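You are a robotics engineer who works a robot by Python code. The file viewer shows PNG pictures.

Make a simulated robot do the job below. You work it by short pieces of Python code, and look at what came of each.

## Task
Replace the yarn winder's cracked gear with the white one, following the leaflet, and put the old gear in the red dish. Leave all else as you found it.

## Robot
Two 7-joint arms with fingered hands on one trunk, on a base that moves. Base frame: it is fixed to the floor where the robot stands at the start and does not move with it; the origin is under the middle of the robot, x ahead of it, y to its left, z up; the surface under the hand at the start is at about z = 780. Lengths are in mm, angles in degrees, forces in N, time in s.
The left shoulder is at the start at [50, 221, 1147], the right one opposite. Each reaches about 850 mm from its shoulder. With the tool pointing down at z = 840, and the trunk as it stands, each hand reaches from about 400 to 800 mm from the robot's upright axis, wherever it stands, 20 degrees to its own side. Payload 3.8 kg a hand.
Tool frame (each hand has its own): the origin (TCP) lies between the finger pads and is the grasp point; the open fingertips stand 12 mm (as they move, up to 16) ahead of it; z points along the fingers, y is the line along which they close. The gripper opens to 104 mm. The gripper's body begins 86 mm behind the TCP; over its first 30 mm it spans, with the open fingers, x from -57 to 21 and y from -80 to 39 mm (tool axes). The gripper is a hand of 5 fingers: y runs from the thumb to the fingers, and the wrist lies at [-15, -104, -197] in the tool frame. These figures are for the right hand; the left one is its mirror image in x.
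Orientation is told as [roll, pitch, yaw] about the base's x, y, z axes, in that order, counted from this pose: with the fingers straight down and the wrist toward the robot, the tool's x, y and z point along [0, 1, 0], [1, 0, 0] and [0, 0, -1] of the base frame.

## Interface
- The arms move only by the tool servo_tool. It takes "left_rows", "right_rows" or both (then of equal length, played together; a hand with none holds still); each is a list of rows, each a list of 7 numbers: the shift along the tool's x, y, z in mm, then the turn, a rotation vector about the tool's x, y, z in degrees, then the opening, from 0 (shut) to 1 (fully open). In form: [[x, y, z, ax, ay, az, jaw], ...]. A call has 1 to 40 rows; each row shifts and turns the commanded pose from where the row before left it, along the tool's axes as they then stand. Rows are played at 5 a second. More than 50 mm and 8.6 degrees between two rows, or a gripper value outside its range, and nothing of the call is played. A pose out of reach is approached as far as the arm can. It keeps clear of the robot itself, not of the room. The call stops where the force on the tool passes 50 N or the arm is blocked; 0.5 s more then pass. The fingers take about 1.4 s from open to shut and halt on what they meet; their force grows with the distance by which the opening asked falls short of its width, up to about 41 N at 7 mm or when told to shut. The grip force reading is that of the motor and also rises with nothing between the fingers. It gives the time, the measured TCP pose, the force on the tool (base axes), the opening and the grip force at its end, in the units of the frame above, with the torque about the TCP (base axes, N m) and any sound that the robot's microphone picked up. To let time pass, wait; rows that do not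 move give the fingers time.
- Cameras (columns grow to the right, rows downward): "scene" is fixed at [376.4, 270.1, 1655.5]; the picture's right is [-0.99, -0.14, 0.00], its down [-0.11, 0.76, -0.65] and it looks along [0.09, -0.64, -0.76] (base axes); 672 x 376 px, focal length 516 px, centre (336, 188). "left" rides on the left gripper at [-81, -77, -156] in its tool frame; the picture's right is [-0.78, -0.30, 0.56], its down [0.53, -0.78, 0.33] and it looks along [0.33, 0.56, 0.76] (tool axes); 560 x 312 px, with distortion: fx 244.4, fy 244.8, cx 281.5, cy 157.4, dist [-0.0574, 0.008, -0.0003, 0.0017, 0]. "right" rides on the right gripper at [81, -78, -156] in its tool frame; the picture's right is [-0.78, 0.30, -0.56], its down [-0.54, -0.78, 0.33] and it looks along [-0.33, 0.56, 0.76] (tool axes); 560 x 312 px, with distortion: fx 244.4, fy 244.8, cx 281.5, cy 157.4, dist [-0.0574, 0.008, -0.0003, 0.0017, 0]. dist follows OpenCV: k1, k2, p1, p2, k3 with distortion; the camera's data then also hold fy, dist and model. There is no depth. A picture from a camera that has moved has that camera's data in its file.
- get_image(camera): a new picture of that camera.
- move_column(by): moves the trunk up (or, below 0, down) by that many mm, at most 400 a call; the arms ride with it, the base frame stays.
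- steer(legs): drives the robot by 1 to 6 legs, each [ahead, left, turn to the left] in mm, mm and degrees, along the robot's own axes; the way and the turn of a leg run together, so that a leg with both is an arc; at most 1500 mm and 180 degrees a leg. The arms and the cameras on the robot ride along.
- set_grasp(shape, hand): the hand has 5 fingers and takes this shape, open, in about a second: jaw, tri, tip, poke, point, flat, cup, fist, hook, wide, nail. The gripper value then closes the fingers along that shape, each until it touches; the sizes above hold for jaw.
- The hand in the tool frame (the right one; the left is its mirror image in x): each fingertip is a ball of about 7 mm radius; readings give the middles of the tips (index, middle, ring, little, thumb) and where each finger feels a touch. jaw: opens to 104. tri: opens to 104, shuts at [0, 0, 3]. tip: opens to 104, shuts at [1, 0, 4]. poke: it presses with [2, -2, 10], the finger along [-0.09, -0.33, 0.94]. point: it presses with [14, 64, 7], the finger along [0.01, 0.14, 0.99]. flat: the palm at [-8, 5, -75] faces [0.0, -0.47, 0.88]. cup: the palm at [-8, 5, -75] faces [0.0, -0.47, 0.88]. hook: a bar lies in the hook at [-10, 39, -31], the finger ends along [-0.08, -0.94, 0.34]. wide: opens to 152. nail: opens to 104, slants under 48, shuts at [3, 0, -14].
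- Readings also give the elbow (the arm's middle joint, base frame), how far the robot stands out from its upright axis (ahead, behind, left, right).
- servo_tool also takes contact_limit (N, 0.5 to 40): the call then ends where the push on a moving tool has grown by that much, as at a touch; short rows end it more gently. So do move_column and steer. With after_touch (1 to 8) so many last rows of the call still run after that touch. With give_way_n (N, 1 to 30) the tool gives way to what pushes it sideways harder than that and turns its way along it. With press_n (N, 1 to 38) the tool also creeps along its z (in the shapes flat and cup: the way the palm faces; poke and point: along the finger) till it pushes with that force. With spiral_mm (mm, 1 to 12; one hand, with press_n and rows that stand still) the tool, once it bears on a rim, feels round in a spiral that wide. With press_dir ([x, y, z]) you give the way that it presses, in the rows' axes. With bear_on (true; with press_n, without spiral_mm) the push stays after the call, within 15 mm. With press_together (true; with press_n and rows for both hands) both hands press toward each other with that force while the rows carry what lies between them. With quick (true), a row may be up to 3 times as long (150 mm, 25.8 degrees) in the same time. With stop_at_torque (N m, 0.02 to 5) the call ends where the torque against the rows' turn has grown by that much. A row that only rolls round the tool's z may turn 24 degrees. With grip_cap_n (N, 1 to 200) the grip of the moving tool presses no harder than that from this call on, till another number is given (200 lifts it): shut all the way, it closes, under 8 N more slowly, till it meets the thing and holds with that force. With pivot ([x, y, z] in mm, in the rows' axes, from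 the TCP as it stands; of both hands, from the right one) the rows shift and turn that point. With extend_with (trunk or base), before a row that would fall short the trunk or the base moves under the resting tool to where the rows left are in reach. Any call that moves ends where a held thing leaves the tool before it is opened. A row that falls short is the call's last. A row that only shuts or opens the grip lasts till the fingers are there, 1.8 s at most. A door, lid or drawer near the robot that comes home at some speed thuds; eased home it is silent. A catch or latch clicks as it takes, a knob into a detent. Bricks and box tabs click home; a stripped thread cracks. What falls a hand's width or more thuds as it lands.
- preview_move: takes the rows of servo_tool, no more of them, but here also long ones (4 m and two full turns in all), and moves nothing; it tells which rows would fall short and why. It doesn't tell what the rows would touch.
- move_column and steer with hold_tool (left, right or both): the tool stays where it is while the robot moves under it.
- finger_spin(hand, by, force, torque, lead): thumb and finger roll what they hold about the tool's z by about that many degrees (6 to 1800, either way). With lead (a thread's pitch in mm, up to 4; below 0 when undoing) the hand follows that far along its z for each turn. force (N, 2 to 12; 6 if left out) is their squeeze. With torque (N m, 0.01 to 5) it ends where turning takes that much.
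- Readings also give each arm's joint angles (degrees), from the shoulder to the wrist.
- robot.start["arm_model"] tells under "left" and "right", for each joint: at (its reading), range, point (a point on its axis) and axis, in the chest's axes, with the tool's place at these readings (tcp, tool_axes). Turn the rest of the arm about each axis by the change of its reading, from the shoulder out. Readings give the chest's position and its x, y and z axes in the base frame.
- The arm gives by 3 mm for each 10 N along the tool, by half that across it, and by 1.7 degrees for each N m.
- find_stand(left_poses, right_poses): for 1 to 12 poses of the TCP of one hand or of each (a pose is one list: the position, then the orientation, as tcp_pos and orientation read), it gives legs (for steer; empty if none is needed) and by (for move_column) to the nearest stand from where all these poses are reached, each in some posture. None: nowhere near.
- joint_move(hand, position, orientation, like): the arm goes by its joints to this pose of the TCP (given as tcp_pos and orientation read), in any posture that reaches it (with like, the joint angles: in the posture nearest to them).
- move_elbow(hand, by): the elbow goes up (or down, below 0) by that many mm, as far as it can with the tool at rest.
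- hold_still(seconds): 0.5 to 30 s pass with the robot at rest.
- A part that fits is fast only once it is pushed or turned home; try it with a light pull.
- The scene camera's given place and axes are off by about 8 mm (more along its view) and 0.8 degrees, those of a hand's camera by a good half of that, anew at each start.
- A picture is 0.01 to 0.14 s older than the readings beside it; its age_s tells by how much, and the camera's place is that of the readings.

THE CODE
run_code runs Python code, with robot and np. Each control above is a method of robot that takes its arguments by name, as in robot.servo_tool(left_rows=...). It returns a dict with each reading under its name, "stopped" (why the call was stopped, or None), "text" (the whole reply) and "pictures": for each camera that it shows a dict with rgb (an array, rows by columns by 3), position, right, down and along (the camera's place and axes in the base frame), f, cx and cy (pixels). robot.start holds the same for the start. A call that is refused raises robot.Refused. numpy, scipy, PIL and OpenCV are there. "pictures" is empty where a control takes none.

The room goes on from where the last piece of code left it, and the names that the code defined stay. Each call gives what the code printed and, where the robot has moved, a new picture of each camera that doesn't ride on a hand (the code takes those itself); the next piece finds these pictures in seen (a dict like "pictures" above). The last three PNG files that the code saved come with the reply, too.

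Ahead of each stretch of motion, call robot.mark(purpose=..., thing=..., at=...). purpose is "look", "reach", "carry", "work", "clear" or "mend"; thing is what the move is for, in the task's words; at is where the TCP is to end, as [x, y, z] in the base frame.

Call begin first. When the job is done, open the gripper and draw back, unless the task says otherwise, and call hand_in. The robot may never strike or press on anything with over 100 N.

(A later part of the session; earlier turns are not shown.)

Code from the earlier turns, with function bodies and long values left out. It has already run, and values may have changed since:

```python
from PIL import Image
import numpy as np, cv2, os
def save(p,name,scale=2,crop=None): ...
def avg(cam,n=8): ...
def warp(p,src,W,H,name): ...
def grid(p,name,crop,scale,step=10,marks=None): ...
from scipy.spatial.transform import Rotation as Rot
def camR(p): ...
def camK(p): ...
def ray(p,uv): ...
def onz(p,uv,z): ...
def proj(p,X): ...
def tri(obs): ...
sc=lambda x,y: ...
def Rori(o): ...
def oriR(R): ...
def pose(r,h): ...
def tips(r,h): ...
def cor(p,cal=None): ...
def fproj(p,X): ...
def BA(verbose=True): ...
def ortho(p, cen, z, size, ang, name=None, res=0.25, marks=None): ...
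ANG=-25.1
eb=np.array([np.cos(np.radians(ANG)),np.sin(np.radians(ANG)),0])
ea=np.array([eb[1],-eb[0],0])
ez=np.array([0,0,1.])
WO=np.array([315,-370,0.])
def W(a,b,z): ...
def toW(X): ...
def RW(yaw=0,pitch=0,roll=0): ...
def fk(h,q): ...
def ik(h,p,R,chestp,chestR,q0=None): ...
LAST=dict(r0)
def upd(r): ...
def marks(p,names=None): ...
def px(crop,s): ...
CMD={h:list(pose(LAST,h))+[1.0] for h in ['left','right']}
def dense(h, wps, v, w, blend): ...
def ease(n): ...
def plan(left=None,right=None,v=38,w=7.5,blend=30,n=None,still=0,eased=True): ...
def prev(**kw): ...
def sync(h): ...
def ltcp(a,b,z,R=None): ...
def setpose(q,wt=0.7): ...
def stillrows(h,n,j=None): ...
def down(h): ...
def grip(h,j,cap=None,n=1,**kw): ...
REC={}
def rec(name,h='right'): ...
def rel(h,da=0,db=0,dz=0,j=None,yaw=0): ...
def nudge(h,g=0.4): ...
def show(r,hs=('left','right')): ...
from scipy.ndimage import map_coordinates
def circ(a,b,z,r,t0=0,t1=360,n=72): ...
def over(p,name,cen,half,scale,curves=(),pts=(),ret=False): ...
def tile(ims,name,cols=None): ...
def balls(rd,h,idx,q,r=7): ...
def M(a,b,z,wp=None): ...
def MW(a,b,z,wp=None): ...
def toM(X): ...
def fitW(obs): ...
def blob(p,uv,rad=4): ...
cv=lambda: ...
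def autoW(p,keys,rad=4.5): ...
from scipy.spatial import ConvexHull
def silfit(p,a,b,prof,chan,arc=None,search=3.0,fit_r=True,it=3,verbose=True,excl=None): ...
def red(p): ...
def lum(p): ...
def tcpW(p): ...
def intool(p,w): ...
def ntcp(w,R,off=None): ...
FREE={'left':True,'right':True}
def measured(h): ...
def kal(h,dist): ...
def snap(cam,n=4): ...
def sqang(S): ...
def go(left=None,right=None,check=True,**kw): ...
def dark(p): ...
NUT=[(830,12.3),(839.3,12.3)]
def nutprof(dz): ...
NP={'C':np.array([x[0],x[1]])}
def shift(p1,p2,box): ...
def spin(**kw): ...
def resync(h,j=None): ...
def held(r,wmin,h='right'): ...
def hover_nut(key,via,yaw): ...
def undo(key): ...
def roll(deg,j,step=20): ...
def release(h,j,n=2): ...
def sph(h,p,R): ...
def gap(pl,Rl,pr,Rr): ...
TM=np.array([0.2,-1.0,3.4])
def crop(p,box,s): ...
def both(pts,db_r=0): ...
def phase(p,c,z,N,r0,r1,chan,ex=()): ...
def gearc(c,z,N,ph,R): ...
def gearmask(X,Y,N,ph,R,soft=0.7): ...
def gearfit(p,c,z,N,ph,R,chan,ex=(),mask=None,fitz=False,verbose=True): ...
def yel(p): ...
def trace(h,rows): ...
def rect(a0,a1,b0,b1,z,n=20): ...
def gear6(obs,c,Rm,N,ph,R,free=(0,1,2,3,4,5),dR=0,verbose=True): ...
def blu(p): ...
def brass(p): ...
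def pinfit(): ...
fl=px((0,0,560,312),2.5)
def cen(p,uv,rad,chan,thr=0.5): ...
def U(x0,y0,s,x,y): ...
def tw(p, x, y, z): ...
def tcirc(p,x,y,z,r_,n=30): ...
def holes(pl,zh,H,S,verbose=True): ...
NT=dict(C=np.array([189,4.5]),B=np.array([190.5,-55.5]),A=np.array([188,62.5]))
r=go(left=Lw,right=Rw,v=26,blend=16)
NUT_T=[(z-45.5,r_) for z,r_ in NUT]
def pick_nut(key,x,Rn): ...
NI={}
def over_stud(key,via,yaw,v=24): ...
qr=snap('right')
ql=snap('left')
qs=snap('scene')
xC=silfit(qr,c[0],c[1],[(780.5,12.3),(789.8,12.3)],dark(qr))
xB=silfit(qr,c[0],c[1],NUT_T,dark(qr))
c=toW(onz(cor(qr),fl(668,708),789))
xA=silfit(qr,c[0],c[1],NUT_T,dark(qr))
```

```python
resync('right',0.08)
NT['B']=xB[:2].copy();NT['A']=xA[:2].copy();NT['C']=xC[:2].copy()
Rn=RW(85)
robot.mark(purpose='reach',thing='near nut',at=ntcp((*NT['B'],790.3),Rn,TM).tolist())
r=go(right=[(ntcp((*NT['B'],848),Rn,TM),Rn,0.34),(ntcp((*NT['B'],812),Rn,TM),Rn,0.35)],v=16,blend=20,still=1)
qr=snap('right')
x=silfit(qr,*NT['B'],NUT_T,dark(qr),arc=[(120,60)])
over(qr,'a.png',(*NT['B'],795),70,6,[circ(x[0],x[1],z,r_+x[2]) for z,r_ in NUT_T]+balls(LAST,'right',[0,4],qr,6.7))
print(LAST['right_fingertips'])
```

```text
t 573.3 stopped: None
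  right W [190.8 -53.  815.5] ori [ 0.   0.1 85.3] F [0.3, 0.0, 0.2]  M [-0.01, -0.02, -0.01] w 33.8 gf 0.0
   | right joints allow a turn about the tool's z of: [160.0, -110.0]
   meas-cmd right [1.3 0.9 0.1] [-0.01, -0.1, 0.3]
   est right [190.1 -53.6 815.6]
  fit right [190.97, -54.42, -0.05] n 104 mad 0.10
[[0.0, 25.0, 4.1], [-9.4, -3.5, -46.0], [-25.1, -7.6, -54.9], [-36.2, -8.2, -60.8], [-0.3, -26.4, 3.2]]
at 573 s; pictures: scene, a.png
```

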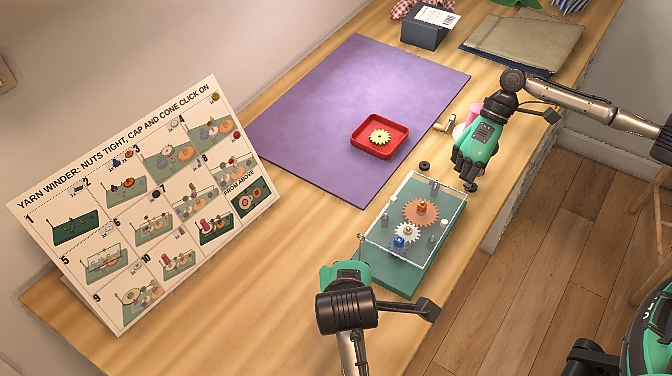

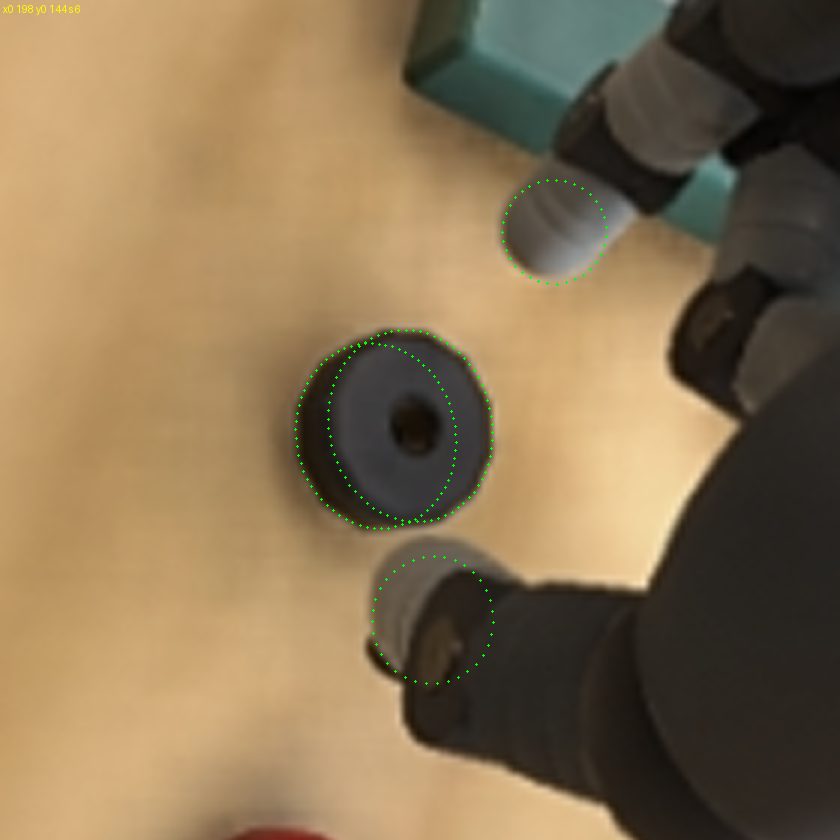

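```python
def pick_nut(key,x,Rn,cap=4):
    tg=ntcp((x[0],x[1],789.3),Rn,np.array([0,-0.5,3.4]))
    r=go(right=[(tg+[0,0,8],Rn,0.34),(tg,Rn,0.34)],v=6,blend=4,contact_limit=2.2)
    r=grip('right',0.0,cap=cap)
    rec('nut'+key+'_t')
    robot.mark(purpose='carry',thing='nut',at=W(*NP[key],842).tolist())
    r=go(right=[rel('right',0,0,16)],v=7);held(r,17)
    q=rec('nut'+key+'_up')['pic']
    t,R=tcpW(q);z0=t[2]-(tcpW(REC['nut'+key+'_t']['pic'])[0][2]-780.5)
    prof=[(z0+4,12.3),(z0+13.3,12.3)]
    c=toW(t);y=silfit(q,c[0],c[1],prof,dark(q),arc=[(130,240),(320,30)],fit_r=False)
    NI[key]=intool(q,(y[0],y[1],z0));print('nut bottom in tool',NI[key],r['right_fingertips'][0],r['right_fingertips'][4])
    bx=(245,165,315,240)
    tile([crop(REC['nut'+key+'_t']['pic'],bx,7),crop(q,bx,7),crop(REC['nutC_up']['pic'],bx,7)],'a.png')
pick_nut('B',x,Rn)
```

```text
t 575.3 stopped: stopped in row 5 (right hand): the force on the tool changed by as much as was asked; the commanded pose now lies on the row's line, as far along as the tool got
  right W [189.9 -54.2 792.5] ori [ 0.   0.1 85.3] F [-0.1, -0.4, 0.2]  M [-0.03, -0.03, 0.0] w 33.8 gf 0.0
   | right_touch: [[3.3, 26.3, 11.9], -, -, -, -]
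   | right joints allow a turn about the tool's z of: [160.0, -110.0]
   meas-cmd right [-0.6  0.2 -0.2] [-0.01, -0.1, 0.3]
t 576.0 stopped: None
  right W [189.  -54.4 793. ] ori [-0.1 -0.1 85.3] F [0.2, 0.0, 1.8] [-0.22, 0.22, 0.98] M [0.05, 0.0, -0.04] w 16.3 gf 3.9
   | right_touch: [[1.3, 17.1, 7.7], -, -, -, [0.4, -11.4, 4.2]]
   | right joints allow a turn about the tool's z of: [160.0, -110.0]
   tips [[0.1, 19.7, 4.9], [-9.4, -3.5, -46.0], [-25.1, -7.6, -54.9], [-36.2, -8.2, -60.8], [0.1, -19.5, 4.1]]
t 577.2 stopped: None
  right W [189.9 -53.5 808.7] ori [-0.1 -0.1 85.3] F [0.1, -0.4, 0.2]  M [0.0, 0.02, 0.03] w 21.2 gf 4.1
   | right_touch: [[-1.2, 13.4, 4.0], -, -, -, [1.7, -13.2, 3.0]]
   | right joints allow a turn about the tool's z of: [160.0, -110.0]
   meas-cmd right [-0.6  0.9  0. ] [0.11, 0.09, 0.3]
   est right [189.9 -54.2 808.3]
  fit right [189.71, -54.15, 0.0] n 66 mad 0.20
nut bottom in tool [-0.   0.2 12.3] [0.6, 18.1, 4.3] [0.0, -18.9, 3.1]
at 577 s; pictures: scene, a.png
```

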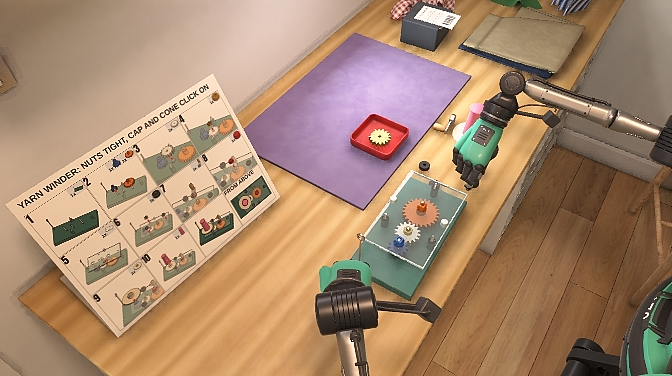

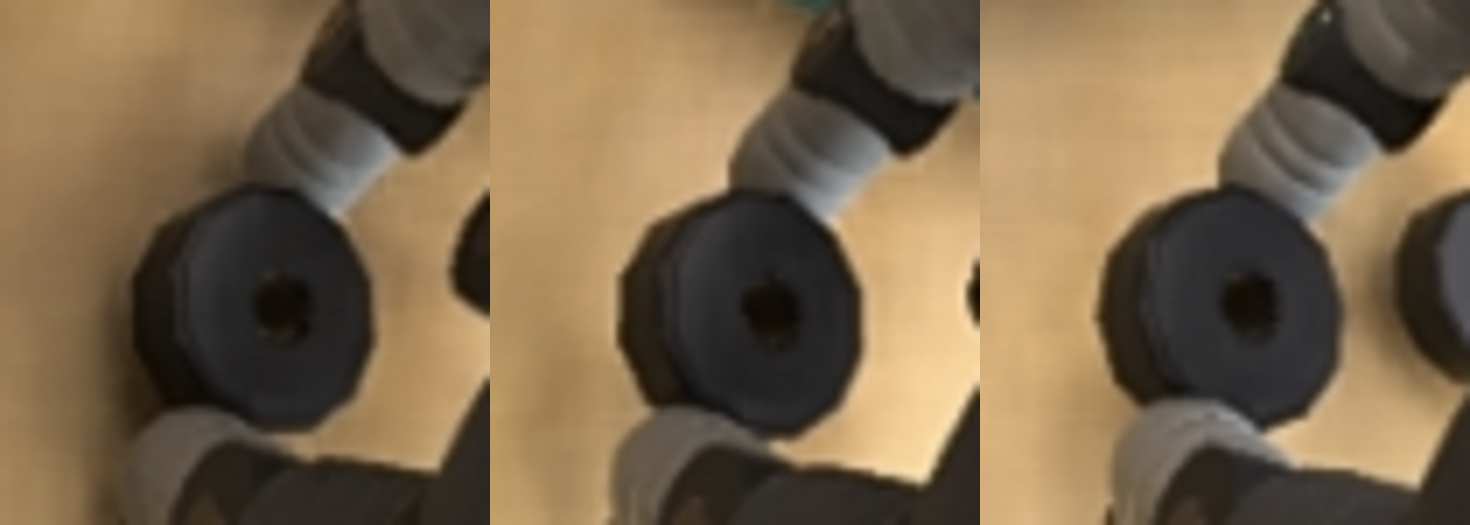

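```python
def over_stud(key,via,yaw,v=16):
    R=RW(yaw);c=NP[key]
    r=go(right=via+[(ntcp((c[0],c[1],858),R,NI[key]),R,None)],v=v,w=4,blend=16);held(r,17)
    q=snap('right')
    t,Rt=tcpW(q);b=toW(t+Rt@NI[key]);prof=[(b[2]+4,12.3),(b[2]+13.3,12.3)]
    y=silfit(q,b[0],b[1],prof,dark(q),arc=[(130,240),(320,30)],fit_r=False)
    NI[key]=intool(q,(y[0],y[1],b[2]));print('nut bottom in tool',NI[key],r['right_fingertips'][0],r['right_fingertips'][4])
    over(q,'a.png',(c[0],c[1],845),45,10,[circ(y[0],y[1],z,r_) for z,r_ in prof]+[circ(c[0],c[1],838,2.5,n=16),circ(c[0],c[1],826,2.5,n=16),circ(c[0],c[1],798.5,8,n=30)])
    return q
qr=over_stud('B',[(W(184,-52,858),Rn,None),(W(90,-44,870),Rn,None)],85)
```

```text
t 581.3 stopped: None
  right W [-11.4 -54.7 868.9] ori [-0.1  0.1 84.8] F [0.1, -0.3, -0.7]  M [0.0, -0.02, 0.04] w 20.5 gf 4.1
   | right_touch: [[-0.9, 12.6, 4.2], -, -, -, [1.1, -12.1, 2.3]]
   | right joints allow a turn about the tool's z of: [120.0, -140.0]
   meas-cmd right [-0.4 -0.3 -1.4] [0.09, -0.11, -0.2]
   est right [-11.6 -54.5 869.3]
  fit right [-12.24, -54.2, 0.0] n 65 mad 0.30
nut bottom in tool [-0.2  0.7 12.3] [0.6, 18.1, 4.3] [0.3, -18.0, 3.7]
at 581 s; pictures: scene, a.png
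```

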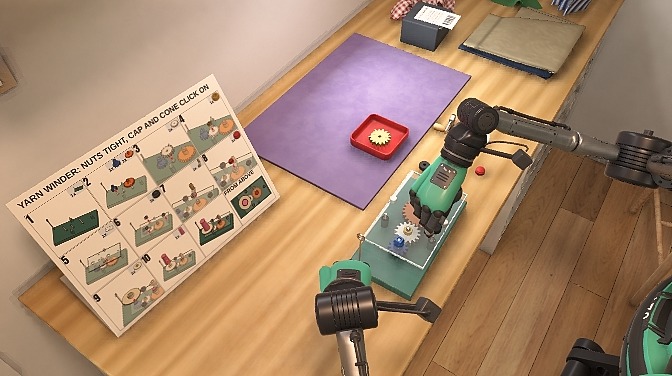

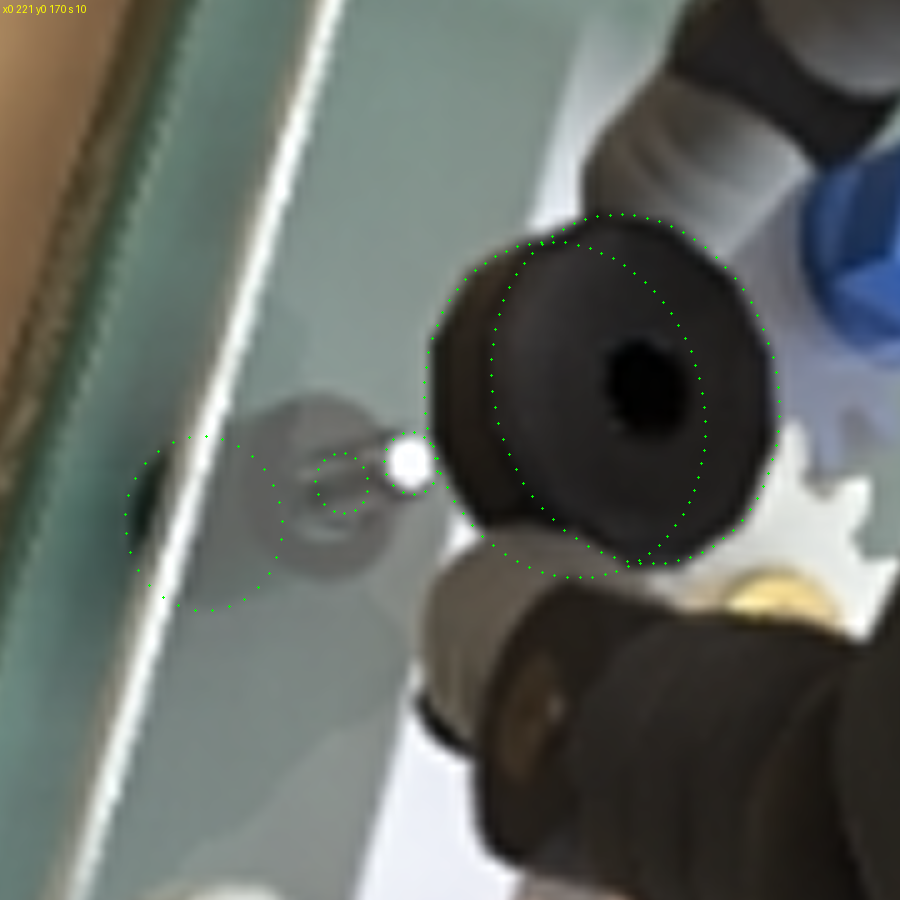

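```python
def onto_stud(key,uv,q):
    s=toW(onz(cor(q),uv,838));t,R=tcpW(q);b=toW(t+R@NI[key]);d=s[:2]-b[:2];print('stud',s,'shift',d)
    NP[key]=s[:2].copy()
    r=go(right=[rel('right',d[0],d[1],-6),rel('right',d[0],d[1],842-b[2])],v=7,blend=3,quiet=True,filt=False)
    r=go(right=[rel('right',0,0,-16)],v=2.5,eased=False,contact_limit=2,filt=False)
    q2=snap('right');t,R=tcpW(q2);print('nut bottom z',(t+R@NI[key])[2],r['right_fingertips'][0],r['right_fingertips'][4])
    bx=(245,165,315,240);tile([crop(q,bx,8),crop(q2,bx,8)],'a.png');return q2
q2=onto_stud('B',U(221,170,10,409,463),qr)
```

```text
stud [-11.1 -54.6 838. ] shift [ 1.1 -0.4]
t 584.4 stopped: stopped in row 7 (right hand): the force on the tool changed by as much as was asked; the commanded pose now lies on the row's line, as far along as the tool got
  right W [-12.1 -53.9 841.6] ori [-0.1  0.1 84.8] F [0.8, 0.7, -0.8]  M [0.04, -0.02, 0.03] w 20.1 gf 4.6
   | right_touch: [[-0.5, 12.8, 4.0], -, -, -, [0.7, -11.7, 3.6]]
   | right joints allow a turn about the tool's z of: [120.0, -140.0]
   meas-cmd right [-1.6  1.   0. ] [0.05, -0.05, 0.01]
nut bottom z 829.4881101580096 [0.6, 18.1, 4.3] [0.3, -18.0, 3.7]
at 584 s; pictures: scene, a.png
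```

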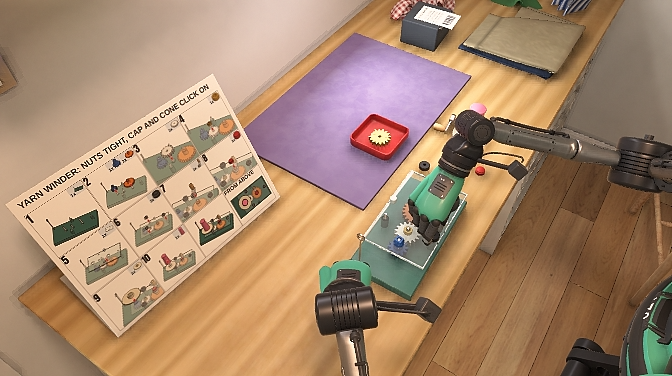

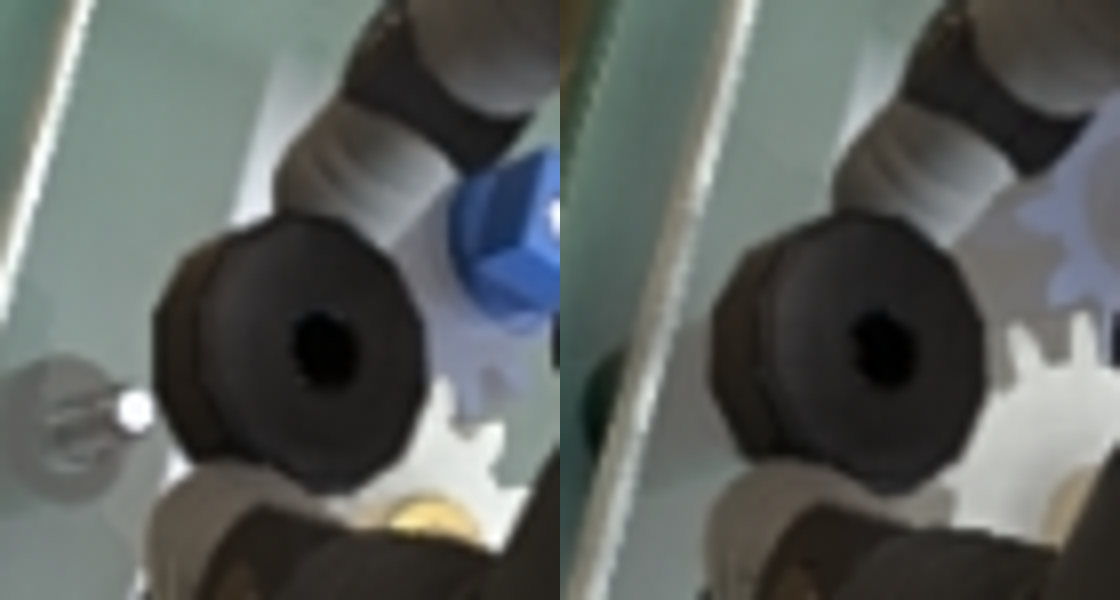

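```python
robot.mark(purpose='work',thing='near nut: screw it tight',at=(CMD['right'][0]+[0,0,-3.5]).tolist())
r=spin(by=1500,force=6,torque=0.1,lead=1.1)
print(r['text'])
resync('right',0.28)
q3=snap('right');over(q3,'a.png',(*NP['B'],835),50,8,[circ(*NP['B'],z,r_) for z,r_ in NUT])
```

```text
t 635.5 stopped: the twist at the wrist rose to the torque asked for
  right W [-10.2 -61.9 839.4] ori [ 0.7 -0.1 83.2] F [-9.1, 11.6, 1.0]  M [-0.05, 0.04, -0.46] w 43.6 gf 0.0
   | right_touch: [-, -, -, -, [-3.0, -37.2, -1.7]]
   | fingers rolled: 876.0
   | strokes: 20
   | stopped: the twist at the wrist rose to the torque asked for
   tips [-0.2, 27.3, 3.4] [2.6, -30.1, 2.2]
time: 635.5
left_tcp_pos: [395.4, -123.3, 904.7]
left_orientation: [0.4, -0.1, -83.4]
left_ft_force: [0.2, -0.1, -0.1]
left_moment: [0.01, -0.04, 0.0]
left_gripper_width: 31.5
left_finger_force: 0.1
left_shape: tip
left_fingertips: [[-1.2, 22.3, 4.1], [8.1, -3.2, -47.5], [24.8, -7.2, -56.9], [35.5, -7.9, -61.3], [0.1, -22.8, 3.0]]
left_joint angles: [38.6, 52.4, -28.0, 118.2, 71.1, -74.6, -10.9]
left_elbow: [274.2, 269.2, 996.2]
right_tcp_pos: [263.3, -334.5, 839.4]
right_orientation: [0.7, -0.1, 58.1]
right_ft_force: [-9.1, 11.6, 1.0]
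right_moment: [-0.05, 0.04, -0.46]
right_gripper_width: 43.6
right_finger_force: 0.0
right_shape: tip
right_fingertips: [[-0.2, 27.3, 3.4], [-8.3, -4.0, -48.3], [-24.4, -7.1, -54.6], [-35.4, -9.3, -61.5], [2.6, -30.1, 2.2]]
right_touch: [-, -, -, -, [-3.0, -37.2, -1.7]]
right_joint angles: [44.3, 36.7, -39.3, 101.8, 78.6, -81.0, -45.8]
right_elbow: [-94.4, -466.1, 958.5]
trunk travel left (down, up): [-224.0, 232.0]
robot x, y, heading: [-92.9, -31.8, -30.1]
stands out: [530.0, 380.0, 525.0, 460.0]
chest position: [-81.9, -34.9, 1151.2]
chest axes: [[0.8572, -0.4955, -0.1402], [0.5004, 0.8658, -0.0008], [0.1218, -0.0695, 0.9901]]
fingers rolled: 876.0
strokes: 20
stopped: the twist at the wrist rose to the torque asked for
at 635 s; pictures: scene, a.png
```

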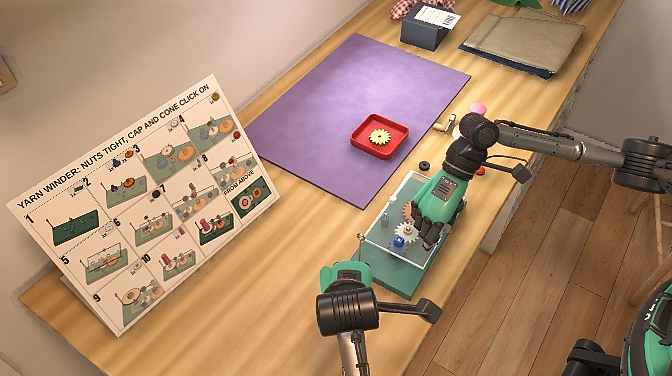

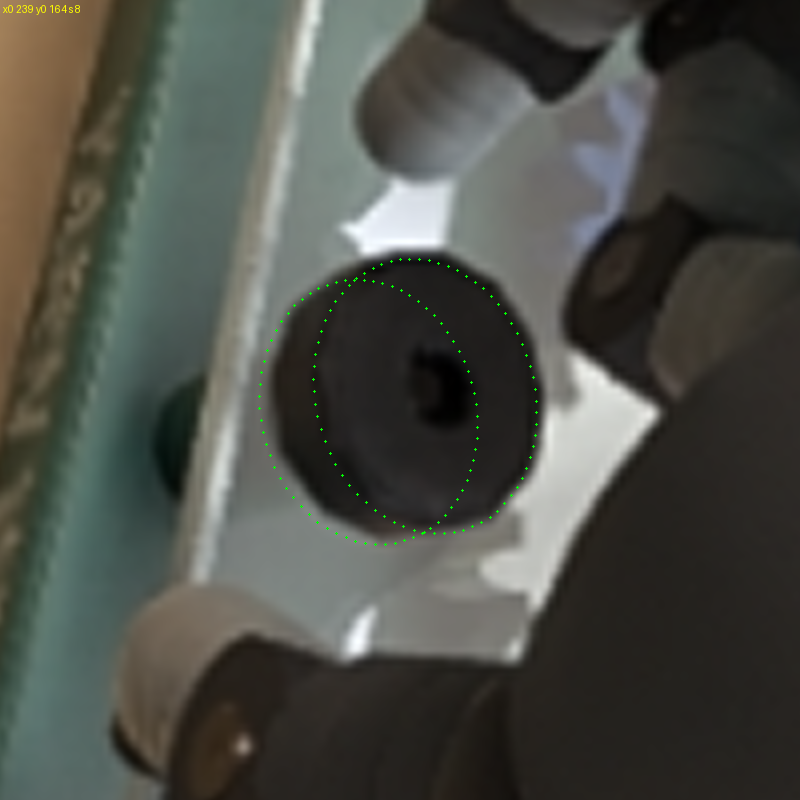

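```python
robot.mark(purpose='mend',thing='near nut: get the thumb off the cover knob',at=W(-11,-54,839).tolist())
r=upd(robot.servo_tool(right_rows=stillrows('right',3,0.31)));show(r,['right']);print(r['right_fingertips'])
resync('right',0.31);FREE['right']=False
qr=snap('right');ql=snap('left');qs=snap('scene')
x=silfit(qr,*NP['B'],NUT,dark(qr),arc=[(120,60)])
over(qr,'a.png',(*NP['B'],835),50,8,[circ(x[0],x[1],z,r_+x[2]) for z,r_ in NUT])
tile([crop(REC['nutB_up']['other'],(270,0,400,140),5),crop(ql,(270,0,400,140),5)],'b.png')
```

```text
t 636.9 stopped: stopped in row 3 (right hand): the held thing left the tool; the commanded pose is now the measured one
  right W [ -8.3 -56.1 839.1] ori [ 0.4 -0.1 83.7] F [0.3, 2.3, 2.1] [-2.89, 5.47, 2.31] M [0.02, -0.02, -0.01] w 30.0 gf 0.1
   | right_touch: [[3.4, 25.8, 13.3], -, -, -, [-2.2, -32.1, -2.0]]
   | right joints allow a turn about the tool's z of: [120.0, -140.0]
[[0.7, 24.2, 3.5], [-8.9, -4.0, -48.1], [-24.7, -6.6, -56.0], [-36.0, -7.7, -61.4], [0.3, -20.9, 2.6]]
  fit right [-11.4, -54.51, -0.03] n 97 mad 0.15
at 637 s; pictures: scene, a.png, b.png
```

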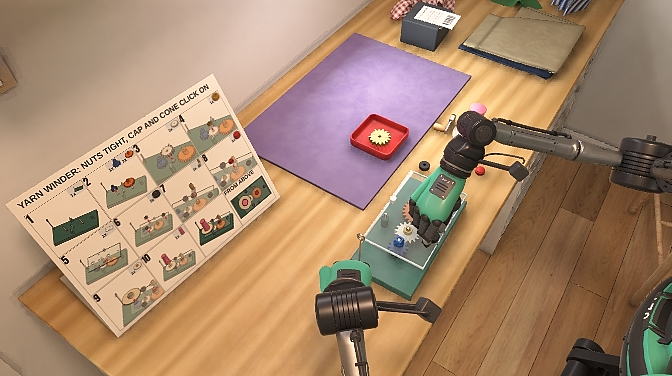

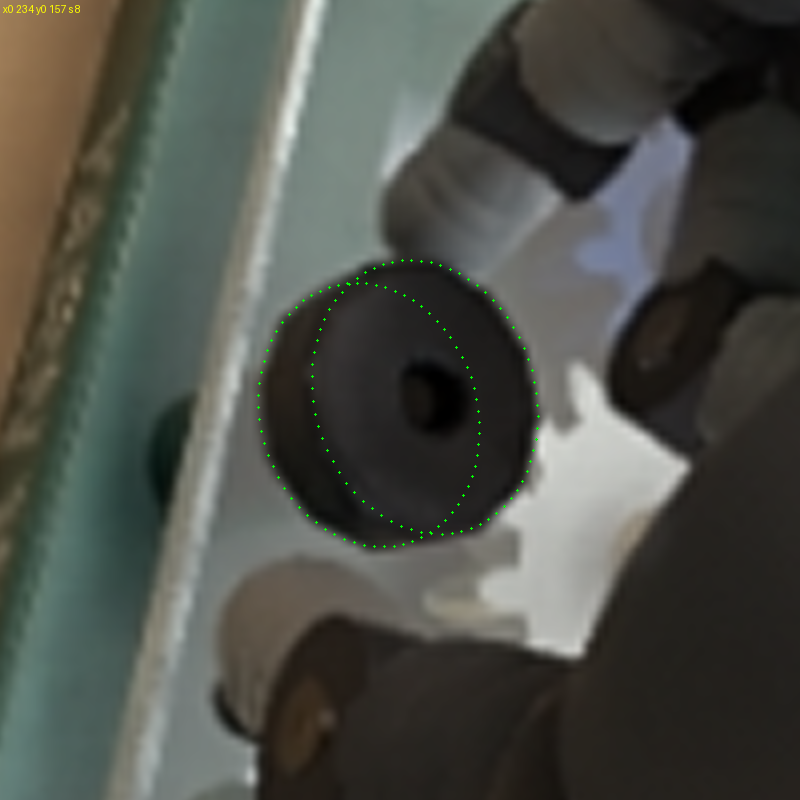

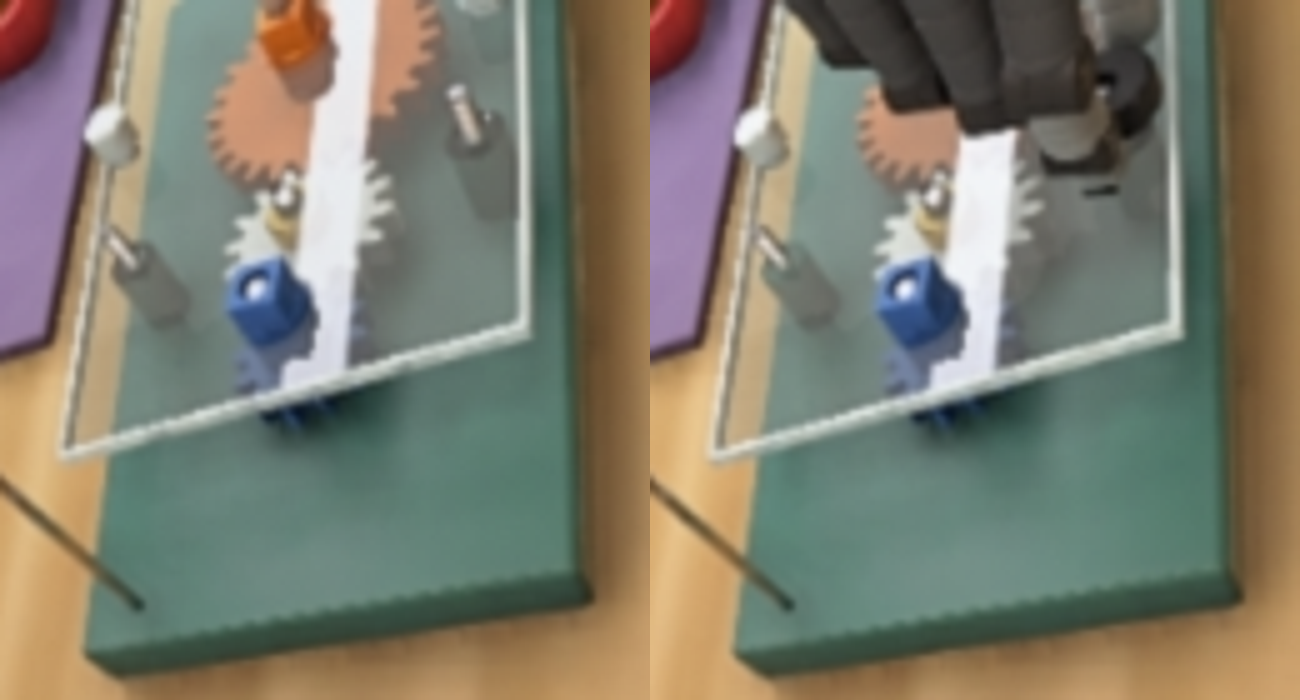

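```python
NP['B']=x[:2].copy()
NOFF=np.array([0.0,0.0,0.0])
def yawof(h='right'):
    y=CMD[h][1][:,1];return np.degrees(np.arctan2(-(y@ea),y@eb))
def stroke(deg,cap=8,tq=0.07,step=16,dz=0.0,quiet=False):
    n=max(2,int(np.ceil(abs(deg)/step)));s=np.full(n,deg/n)
    y0=yawof();rows=[[0,0,0,0,0,0,0.0]]+[[0,0,dz/n,0,0,float(d),0.0] for d in s]+[[0,0,0,0,0,0,0.0]]*2
    r=upd(robot.servo_tool(right_rows=rows,grip_cap_n=cap,stop_at_torque=tq))
    y1=r['right_orientation'][2]-ANG;y1=(y1+180)%360-180
    print('stroke from %.0f to %.1f'%(y0,y1),'M',r['right_moment'],'F',r['right_ft_force'],'w',r['right_gripper_width'],'gf',r['right_finger_force'],'tips',r['right_fingertips'][0],r['right_fingertips'][4],r.get('stopped'),r.get('heard'))
    CMD['right'][2]=0.0;CMD['right'][0]=CMD['right'][0]-[0,0,dz*(y0-y1)/deg]
    CMD['right'][1]=RW(y0-deg) if not r.get('stopped') else RW(y1)
    return r
def rewind(yaw,j=0.31):
    d=yawof()-yaw;n=max(2,int(np.ceil(abs(d)/20))+1);s=np.diff(np.r_[0,ease(n)])*d
    if np.abs(s).max()>23.5: s=np.full(n,d/n)
    r=upd(robot.servo_tool(right_rows=[[0,0,0,0,0,0,j]]+[[0,0,0,0,0,float(x),j] for x in s]))
    CMD['right'][2]=j
    if r.get('stopped'): print('rewind stopped',r['stopped']);resync('right',j)
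    else: CMD['right'][1]=RW(yaw)
    return r
robot.mark(purpose='work',thing='near nut: screw it tight',at=W(*NP['B'],840).tolist())
r=go(right=[(W(*NP['B'],840.4),RW(76),0.31),(W(*NP['B'],840.4),RW(62),0.31)],v=3,w=7,blend=1)
qr=snap('right');x=silfit(qr,*NP['B'],NUT,dark(qr),arc=[(120,240),(300,60)]);print(intool(qr,(x[0],x[1],835)))
over(qr,'a.png',(*NP['B'],835),50,8,[circ(x[0],x[1],z,r_+x[2]) for z,r_ in NUT])
```

```text
t 638.4 stopped: None
  right W [-11.6 -53.5 840.3] ori [-0.2 -0.2 61.9] F [0.9, 0.2, 0.0]  M [-0.02, -0.01, 0.0] w 30.9 gf 0.1
   | right joints allow a turn about the tool's z of: [100.0, -160.0]
   meas-cmd right [-0.2  1.  -0.1] [0.27, 0.08, -0.1]
   est right [-11.5 -54.1 840.2]
  fit right [-11.99, -54.04, -0.03] n 85 mad 0.10
[0.2 0.4 5.2]
at 638 s; pictures: scene, a.png
```

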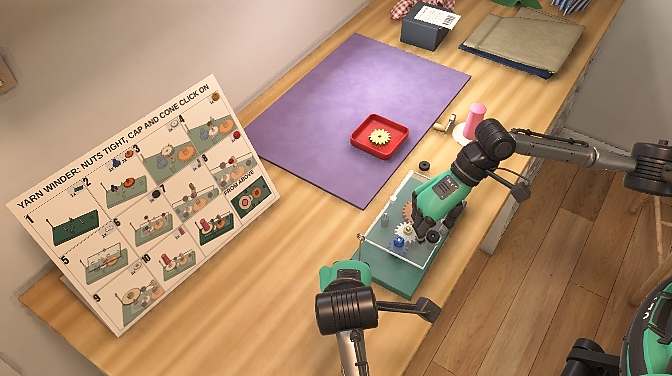

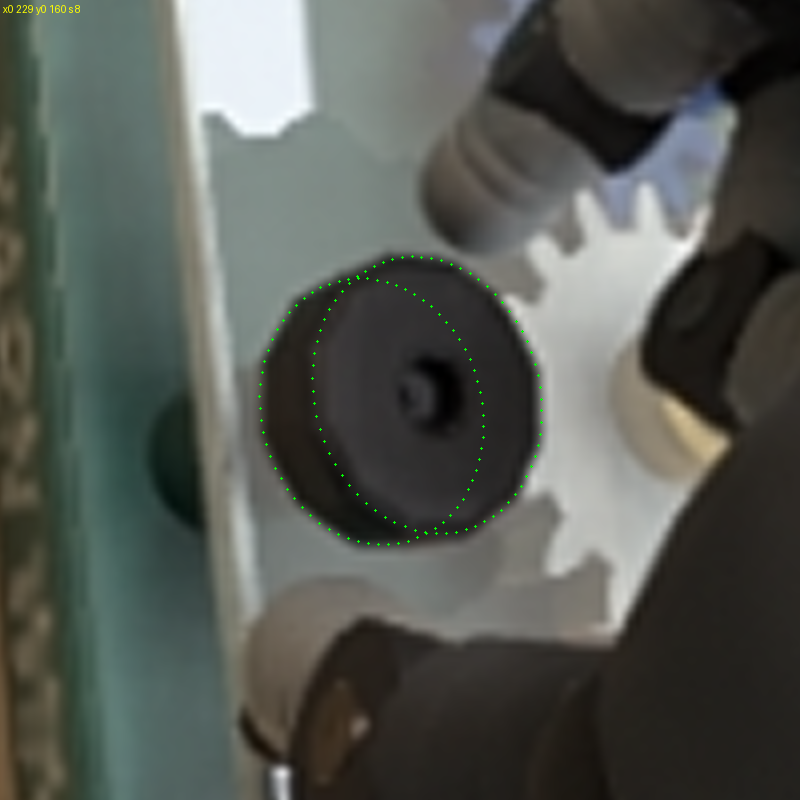

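```python
r=stroke(90,cap=9,tq=0.08,step=13)
q3=snap('right');bx=(240,160,320,245);tile([crop(qr,bx,8),crop(q3,bx,8)],'a.png')
print([l for l in r['text'].split('\n') if 'right' in l or 'heard' in l])
```

```text
stroke from 62 to 20.5 M [-0.01, -0.01, 0.04] F [-1.0, -5.2, -0.5] w 20.2 gf 9.2 tips [0.3, 15.5, 2.6] [-1.6, -18.1, 2.8] stopped in row 6 (right hand): the torque grew by the amount asked; the commanded pose is now the measured one None
['right_tcp_pos: [270.4, -341.1, 840.7]', 'right_orientation: [0.5, -0.1, -4.6]', 'right_ft_force: [-1.0, -5.2, -0.5]', 'right_moment: [-0.01, -0.01, 0.04]', 'right_gripper_width: 20.2', 'right_finger_force: 9.2', 'right_shape: tip', 'right_fingertips: [[0.3, 15.5, 2.6], [-8.4, -3.0, -57.8], [-24.9, -6.3, -64.9], [-35.8, -6.3, -70.1], [-1.6, -18.1, 2.8]]', 'right_touch: [[2.7, 11.6, 2.6], -, -, -, [1.0, -11.9, 2.7]]', 'right_joint angles: [32.4, 36.3, -37.8, 121.9, 31.3, -78.8, 25.4]', 'right_elbow: [-133.0, -444.4, 930.7]', "right joints allow a turn about the tool's z of: [60.0, -210.0]", 'stopped in row 6 (right hand): the torque grew by the amount asked; the commanded pose is now the measured one']
at 640 s; pictures: scene, a.png
```

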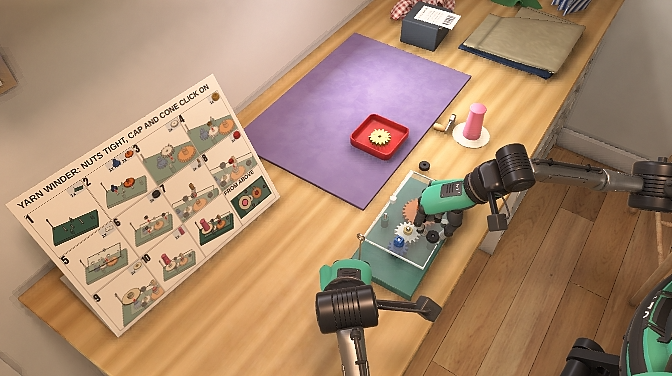

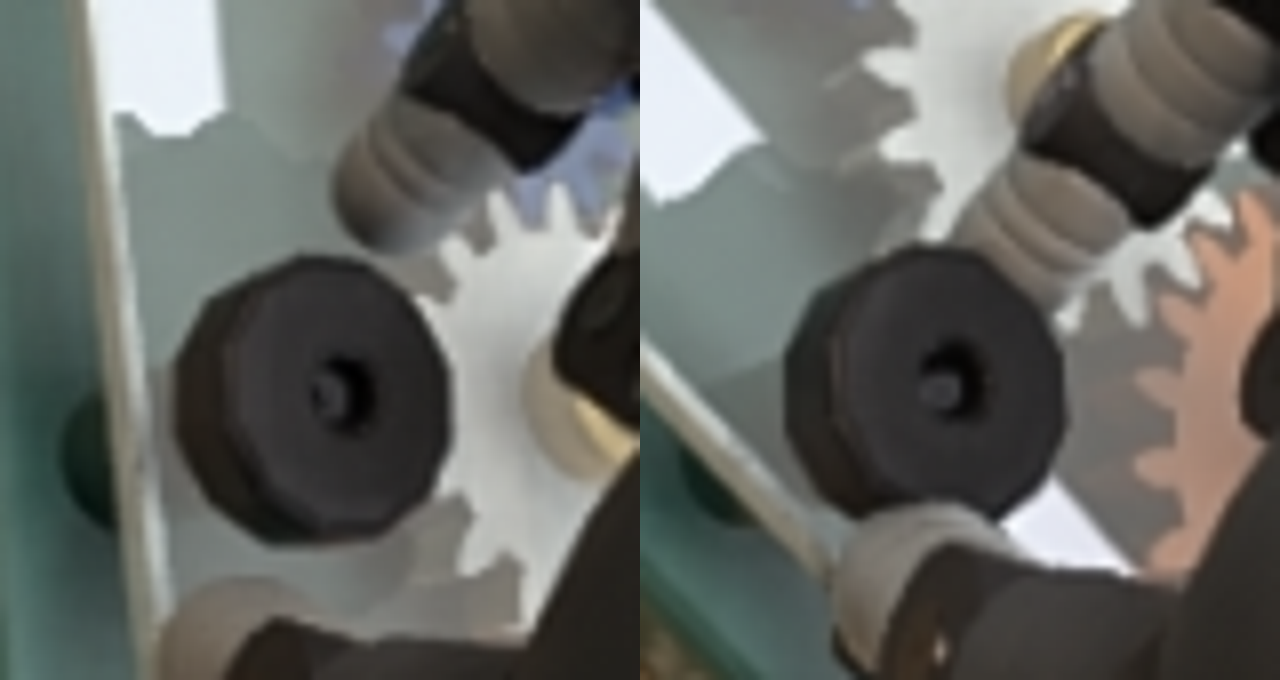

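```python
def facets(p,c,z=(830.3,839.0),arcs=((130,235),(325,35)),R0=12.3):
    """phase (deg, mod 30) of the 12-gon's corners, from its outline"""
    q=cor(p);ch=dark(p);best=[]
    n=240;t=np.linspace(0,2*np.pi,n,endpoint=False)
    ring=lambda zz,r_:WO+np.outer(c[0]+r_*np.cos(t),ea)+np.outer(c[1]+r_*np.sin(t),eb)+zz*ez
    uv=np.vstack([fproj(q,ring(zz,R0)) for zz in z]);hv=ConvexHull(uv).vertices
    ctr=uv.mean(0);out=[]
    for k in hv:
        zz=z[k//n];i=k%n;d=uv[k]-ctr;ang=np.degrees(np.arctan2(d[1],d[0]))%360
        if not any(((ang-a0)%360)<=((a1-a0)%360) for a0,a1 in arcs): continue
        rr=np.arange(R0-2,R0+2,0.05);P=WO+np.outer(c[0]+rr*np.cos(t[i]),ea)+np.outer(c[1]+rr*np.sin(t[i]),eb)+zz*ez
        w=fproj(q,P);v=map_coordinates(ch,[w[:,1],w[:,0]],order=3);g=-np.gradient(v);g=np.clip(g-0.5*g.max(),0,None)
        out.append((t[i],(g*rr).sum()/g.sum(),k//n))
    o=np.array(out);A=np.c_[np.cos(12*o[:,0]),np.sin(12*o[:,0])]
    for s in (0,1):
        m=(o[:,2]==s)*1.;A=np.c_[A,m,m*np.cos(o[:,0]),m*np.sin(o[:,0])]
    co=np.linalg.lstsq(A,o[:,1],rcond=None)[0]
    return round(np.degrees(np.arctan2(co[1],co[0]))/12,1),round(np.hypot(co[0],co[1]),2)
def nutpose(p,key):
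    x=silfit(p,*NP[key],NUT,dark(p),arc=[(130,240),(320,30)],fit_r=False,search=5,verbose=False)
    it=intool(p,(x[0],x[1],835));f_=facets(p,x);print('  nut',np.round(x[:2],1),'in tool',it[:2],'facets',f_);return x,it,f_
FREE['right']=False;q3=snap('right')
nutpose(qr,'B');nutpose(q3,'B')
print(CMD['right'][0]-measured('right')[0])
```

```text
nut [-12.1 -54.1] in tool [0.3 0.5] facets (np.float64(9.1), np.float64(0.15))
  nut [-10.8 -53.7] in tool [ 3.3 -0.2] facets (np.float64(0.1), np.float64(0.16))
[ 0.2  4.2 -0. ]
at 640 s; pictures: none, as the robot has not moved
```

```python
resync('right',0.0)
def recentre(it,j=None,dz=0):
    R=CMD['right'][1];return (CMD['right'][0]+R@np.array([it[0],it[1],0])+[0,0,dz],RW(yawof()),j)
r=go(right=[recentre((3.5,0))],n=2,filt=False,quiet=True);print(r['right_ft_force'])
def stroke(deg,cap=9,tq=0.1,step=8,dz=0.0,close=True):
    n=max(2,int(np.ceil(abs(deg)/step))+1);s=np.diff(np.r_[0,ease(n)])*deg if n>3 else np.full(n,deg/n)
    y0=yawof();rows=([[0,0,0,0,0,0,0.0]] if close else [])+[[0,0,dz/n,0,0,float(d),0.0] for d in s]
    r=upd(robot.servo_tool(right_rows=rows,grip_cap_n=cap,stop_at_torque=tq))
    y1=r['right_orientation'][2]-ANG;y1=(y1+180)%360-180
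    print('stroke from %.0f to %.1f'%(y0,y1),'M',r['right_moment'],'F',r['right_ft_force'],'w',r['right_gripper_width'],'gf',r['right_finger_force'],'tips',r['right_fingertips'][0],r['right_fingertips'][4],r.get('stopped'),r.get('heard'))
    CMD['right'][2]=0.0;FREE['right']=False
    if r.get('stopped'): resync('right',0.0)
    else: CMD['right'][0]=CMD['right'][0]-[0,0,dz];CMD['right'][1]=CMD['right'][1]@Rot.from_euler('z',deg,degrees=True).as_matrix()
    return r
r=stroke(52,close=False,tq=0.1,step=7)
q4=snap('right');nutpose(q4,'B');tile([crop(q3,bx,8),crop(q4,bx,8)],'a.png')
```

```text
[-1.1, -9.1, -0.1]
stroke from 20 to 8.1 M [0.0, 0.02, 0.1] F [-2.6, -4.0, 0.2] w 17.1 gf 8.9 tips [0.1, 16.1, 3.1] [-2.1, -18.9, 2.9] stopped in row 4 (right hand): the torque grew by the amount asked; the commanded pose is now the measured one None
  nut [-11.3 -54. ] in tool [ 2.6 -0.2] facets (np.float64(-0.3), np.float64(0.16))
at 642 s; pictures: scene, a.png
```

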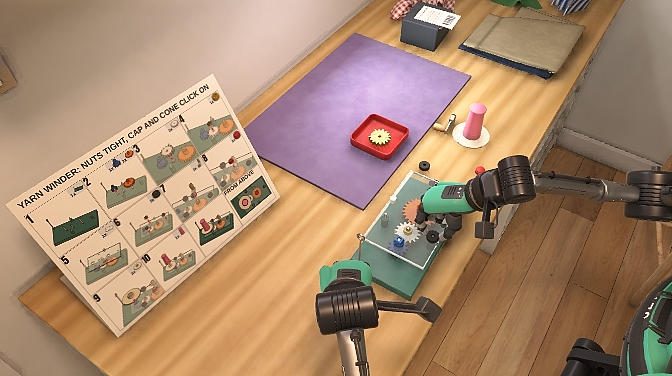

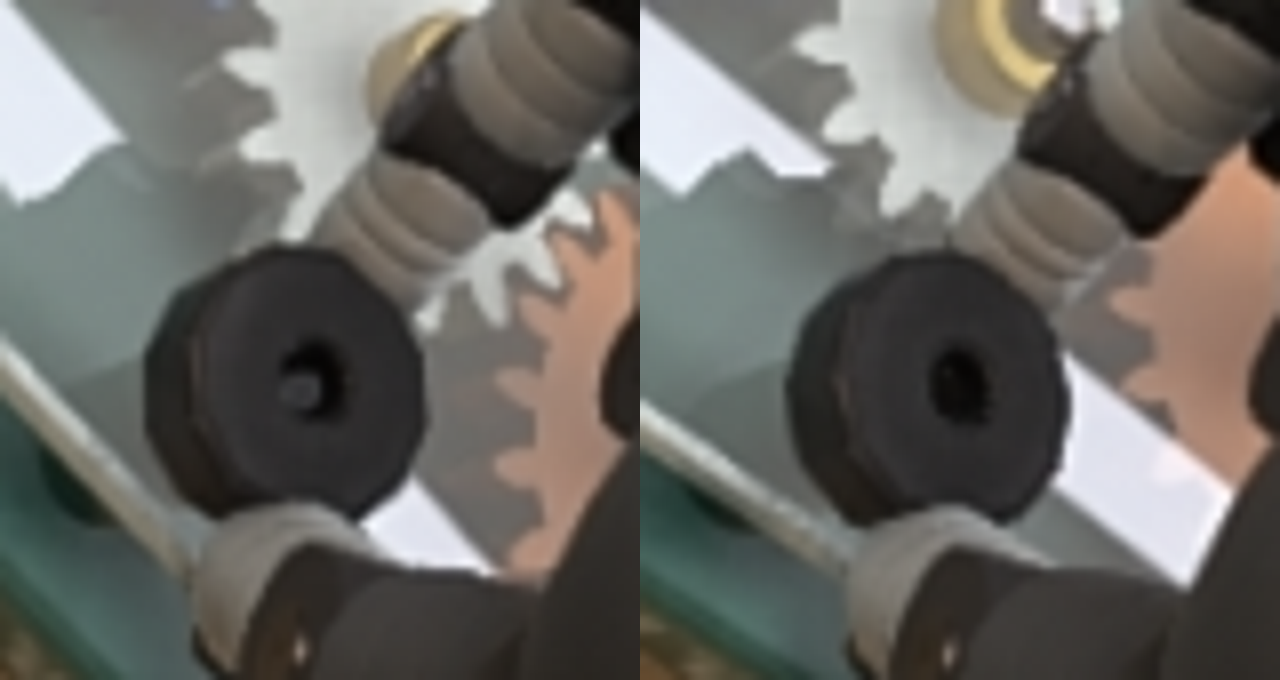

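```python
r=release('right',0.31);resync('right',0.31);FREE['right']=False
q5=snap('right');x,it,f0=nutpose(q5,'B')
r=go(right=[(CMD['right'][0]+CMD['right'][1]@np.array([it[0],it[1]+0.5,0])+[0,0,840.2-CMD['right'][0][2]],RW(20),0.31)],v=3,w=5,quiet=True)
q5=snap('right');x,it,f0=nutpose(q5,'B')
r=stroke(24,cap=16,tq=0.2,step=3)
q6=snap('right');nutpose(q6,'B');tile([crop(q5,bx,8),crop(q6,bx,8)],'a.png')
```

```text
nut [-11. -54.] in tool [ 4.2 -0.5] facets (np.float64(-1.2), np.float64(0.14))
  nut [ -9.4 -54.5] in tool [-3.2 -1.9] facets (np.float64(-0.0), np.float64(0.11))
stroke from 20 to -3.8 M [0.0, -0.02, 0.17] F [2.5, 2.8, -0.5] w 17.7 gf 15.9 tips [4.0, 13.8, 4.4] [-1.3, -17.3, 3.0] None None
  nut [-11.  -54.5] in tool [-5.6  0.3] facets (np.float64(2.5), np.float64(0.06))
at 650 s; pictures: scene, a.png
```

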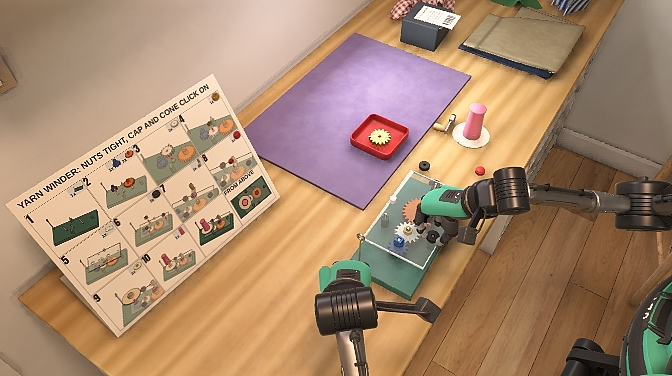

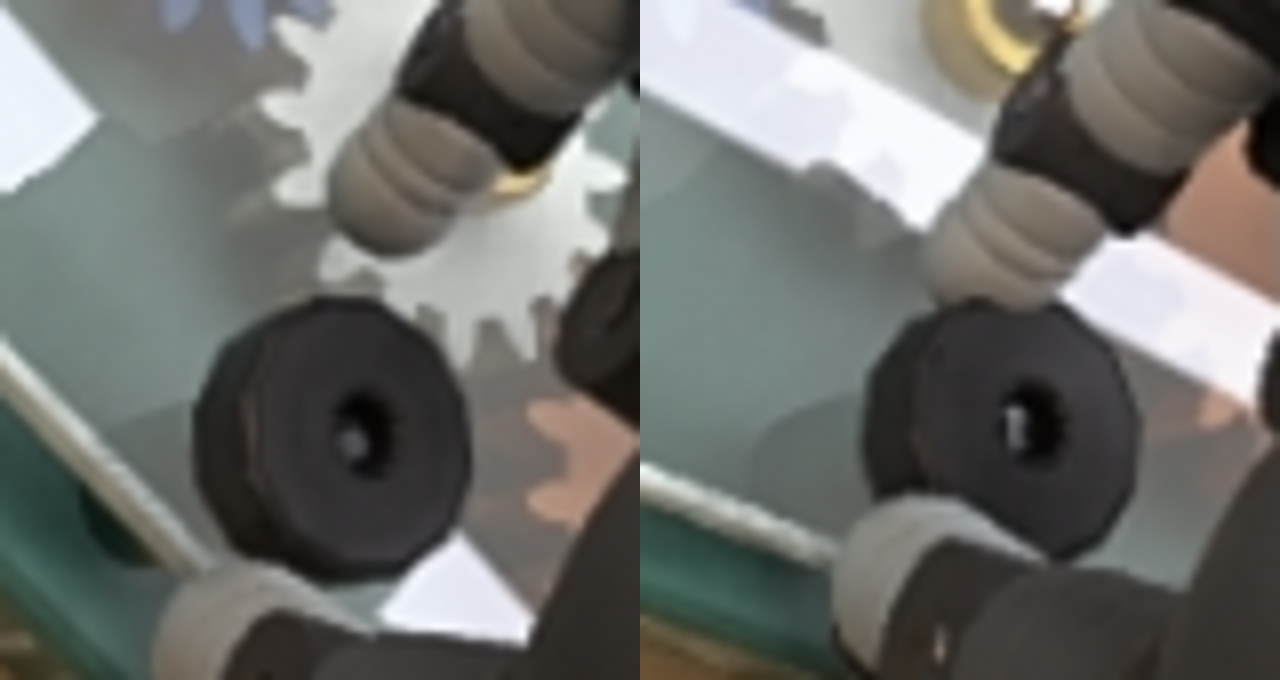

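```python
r=release('right',0.33);FREE['right']=False
# commanded pose was 3.2 mm (tool x) and 1.9 mm (tool y) off at yaw 20
Rb=RW(20);d=Rb@np.array([-3.2,-1.4,0])
r=go(right=[(CMD['right'][0]+d,RW(35),0.33)],v=3,w=6,filt=False)
resync('right',0.33);FREE['right']=False
q5=snap('right');x,it,f0=nutpose(q5,'B')
crop(q5,bx,8).save('a.png');print(LAST['right_fingertips'])
```

```text
t 653.8 stopped: None
  right W [-11.1 -53.7 839.6] ori [ 0.3  0.2 35.1] F [0.2, -0.3, -0.1]  M [-0.04, 0.02, 0.01] w 35.2 gf 0.2
   | right joints allow a turn about the tool's z of: [90.0, -190.0]
   meas-cmd right [-1.5  0.4 -1. ] [-0.34, 0.13, 0.1]
  nut [-11.2 -53.7] in tool [0.2 0.1] facets (np.float64(-3.8), np.float64(0.14))
[[-0.1, 23.9, 3.6], [-8.9, -4.5, -47.1], [-25.0, -7.0, -55.6], [-37.2, -10.0, -61.8], [0.0, -25.1, 2.9]]
at 654 s; pictures: scene, a.png
```

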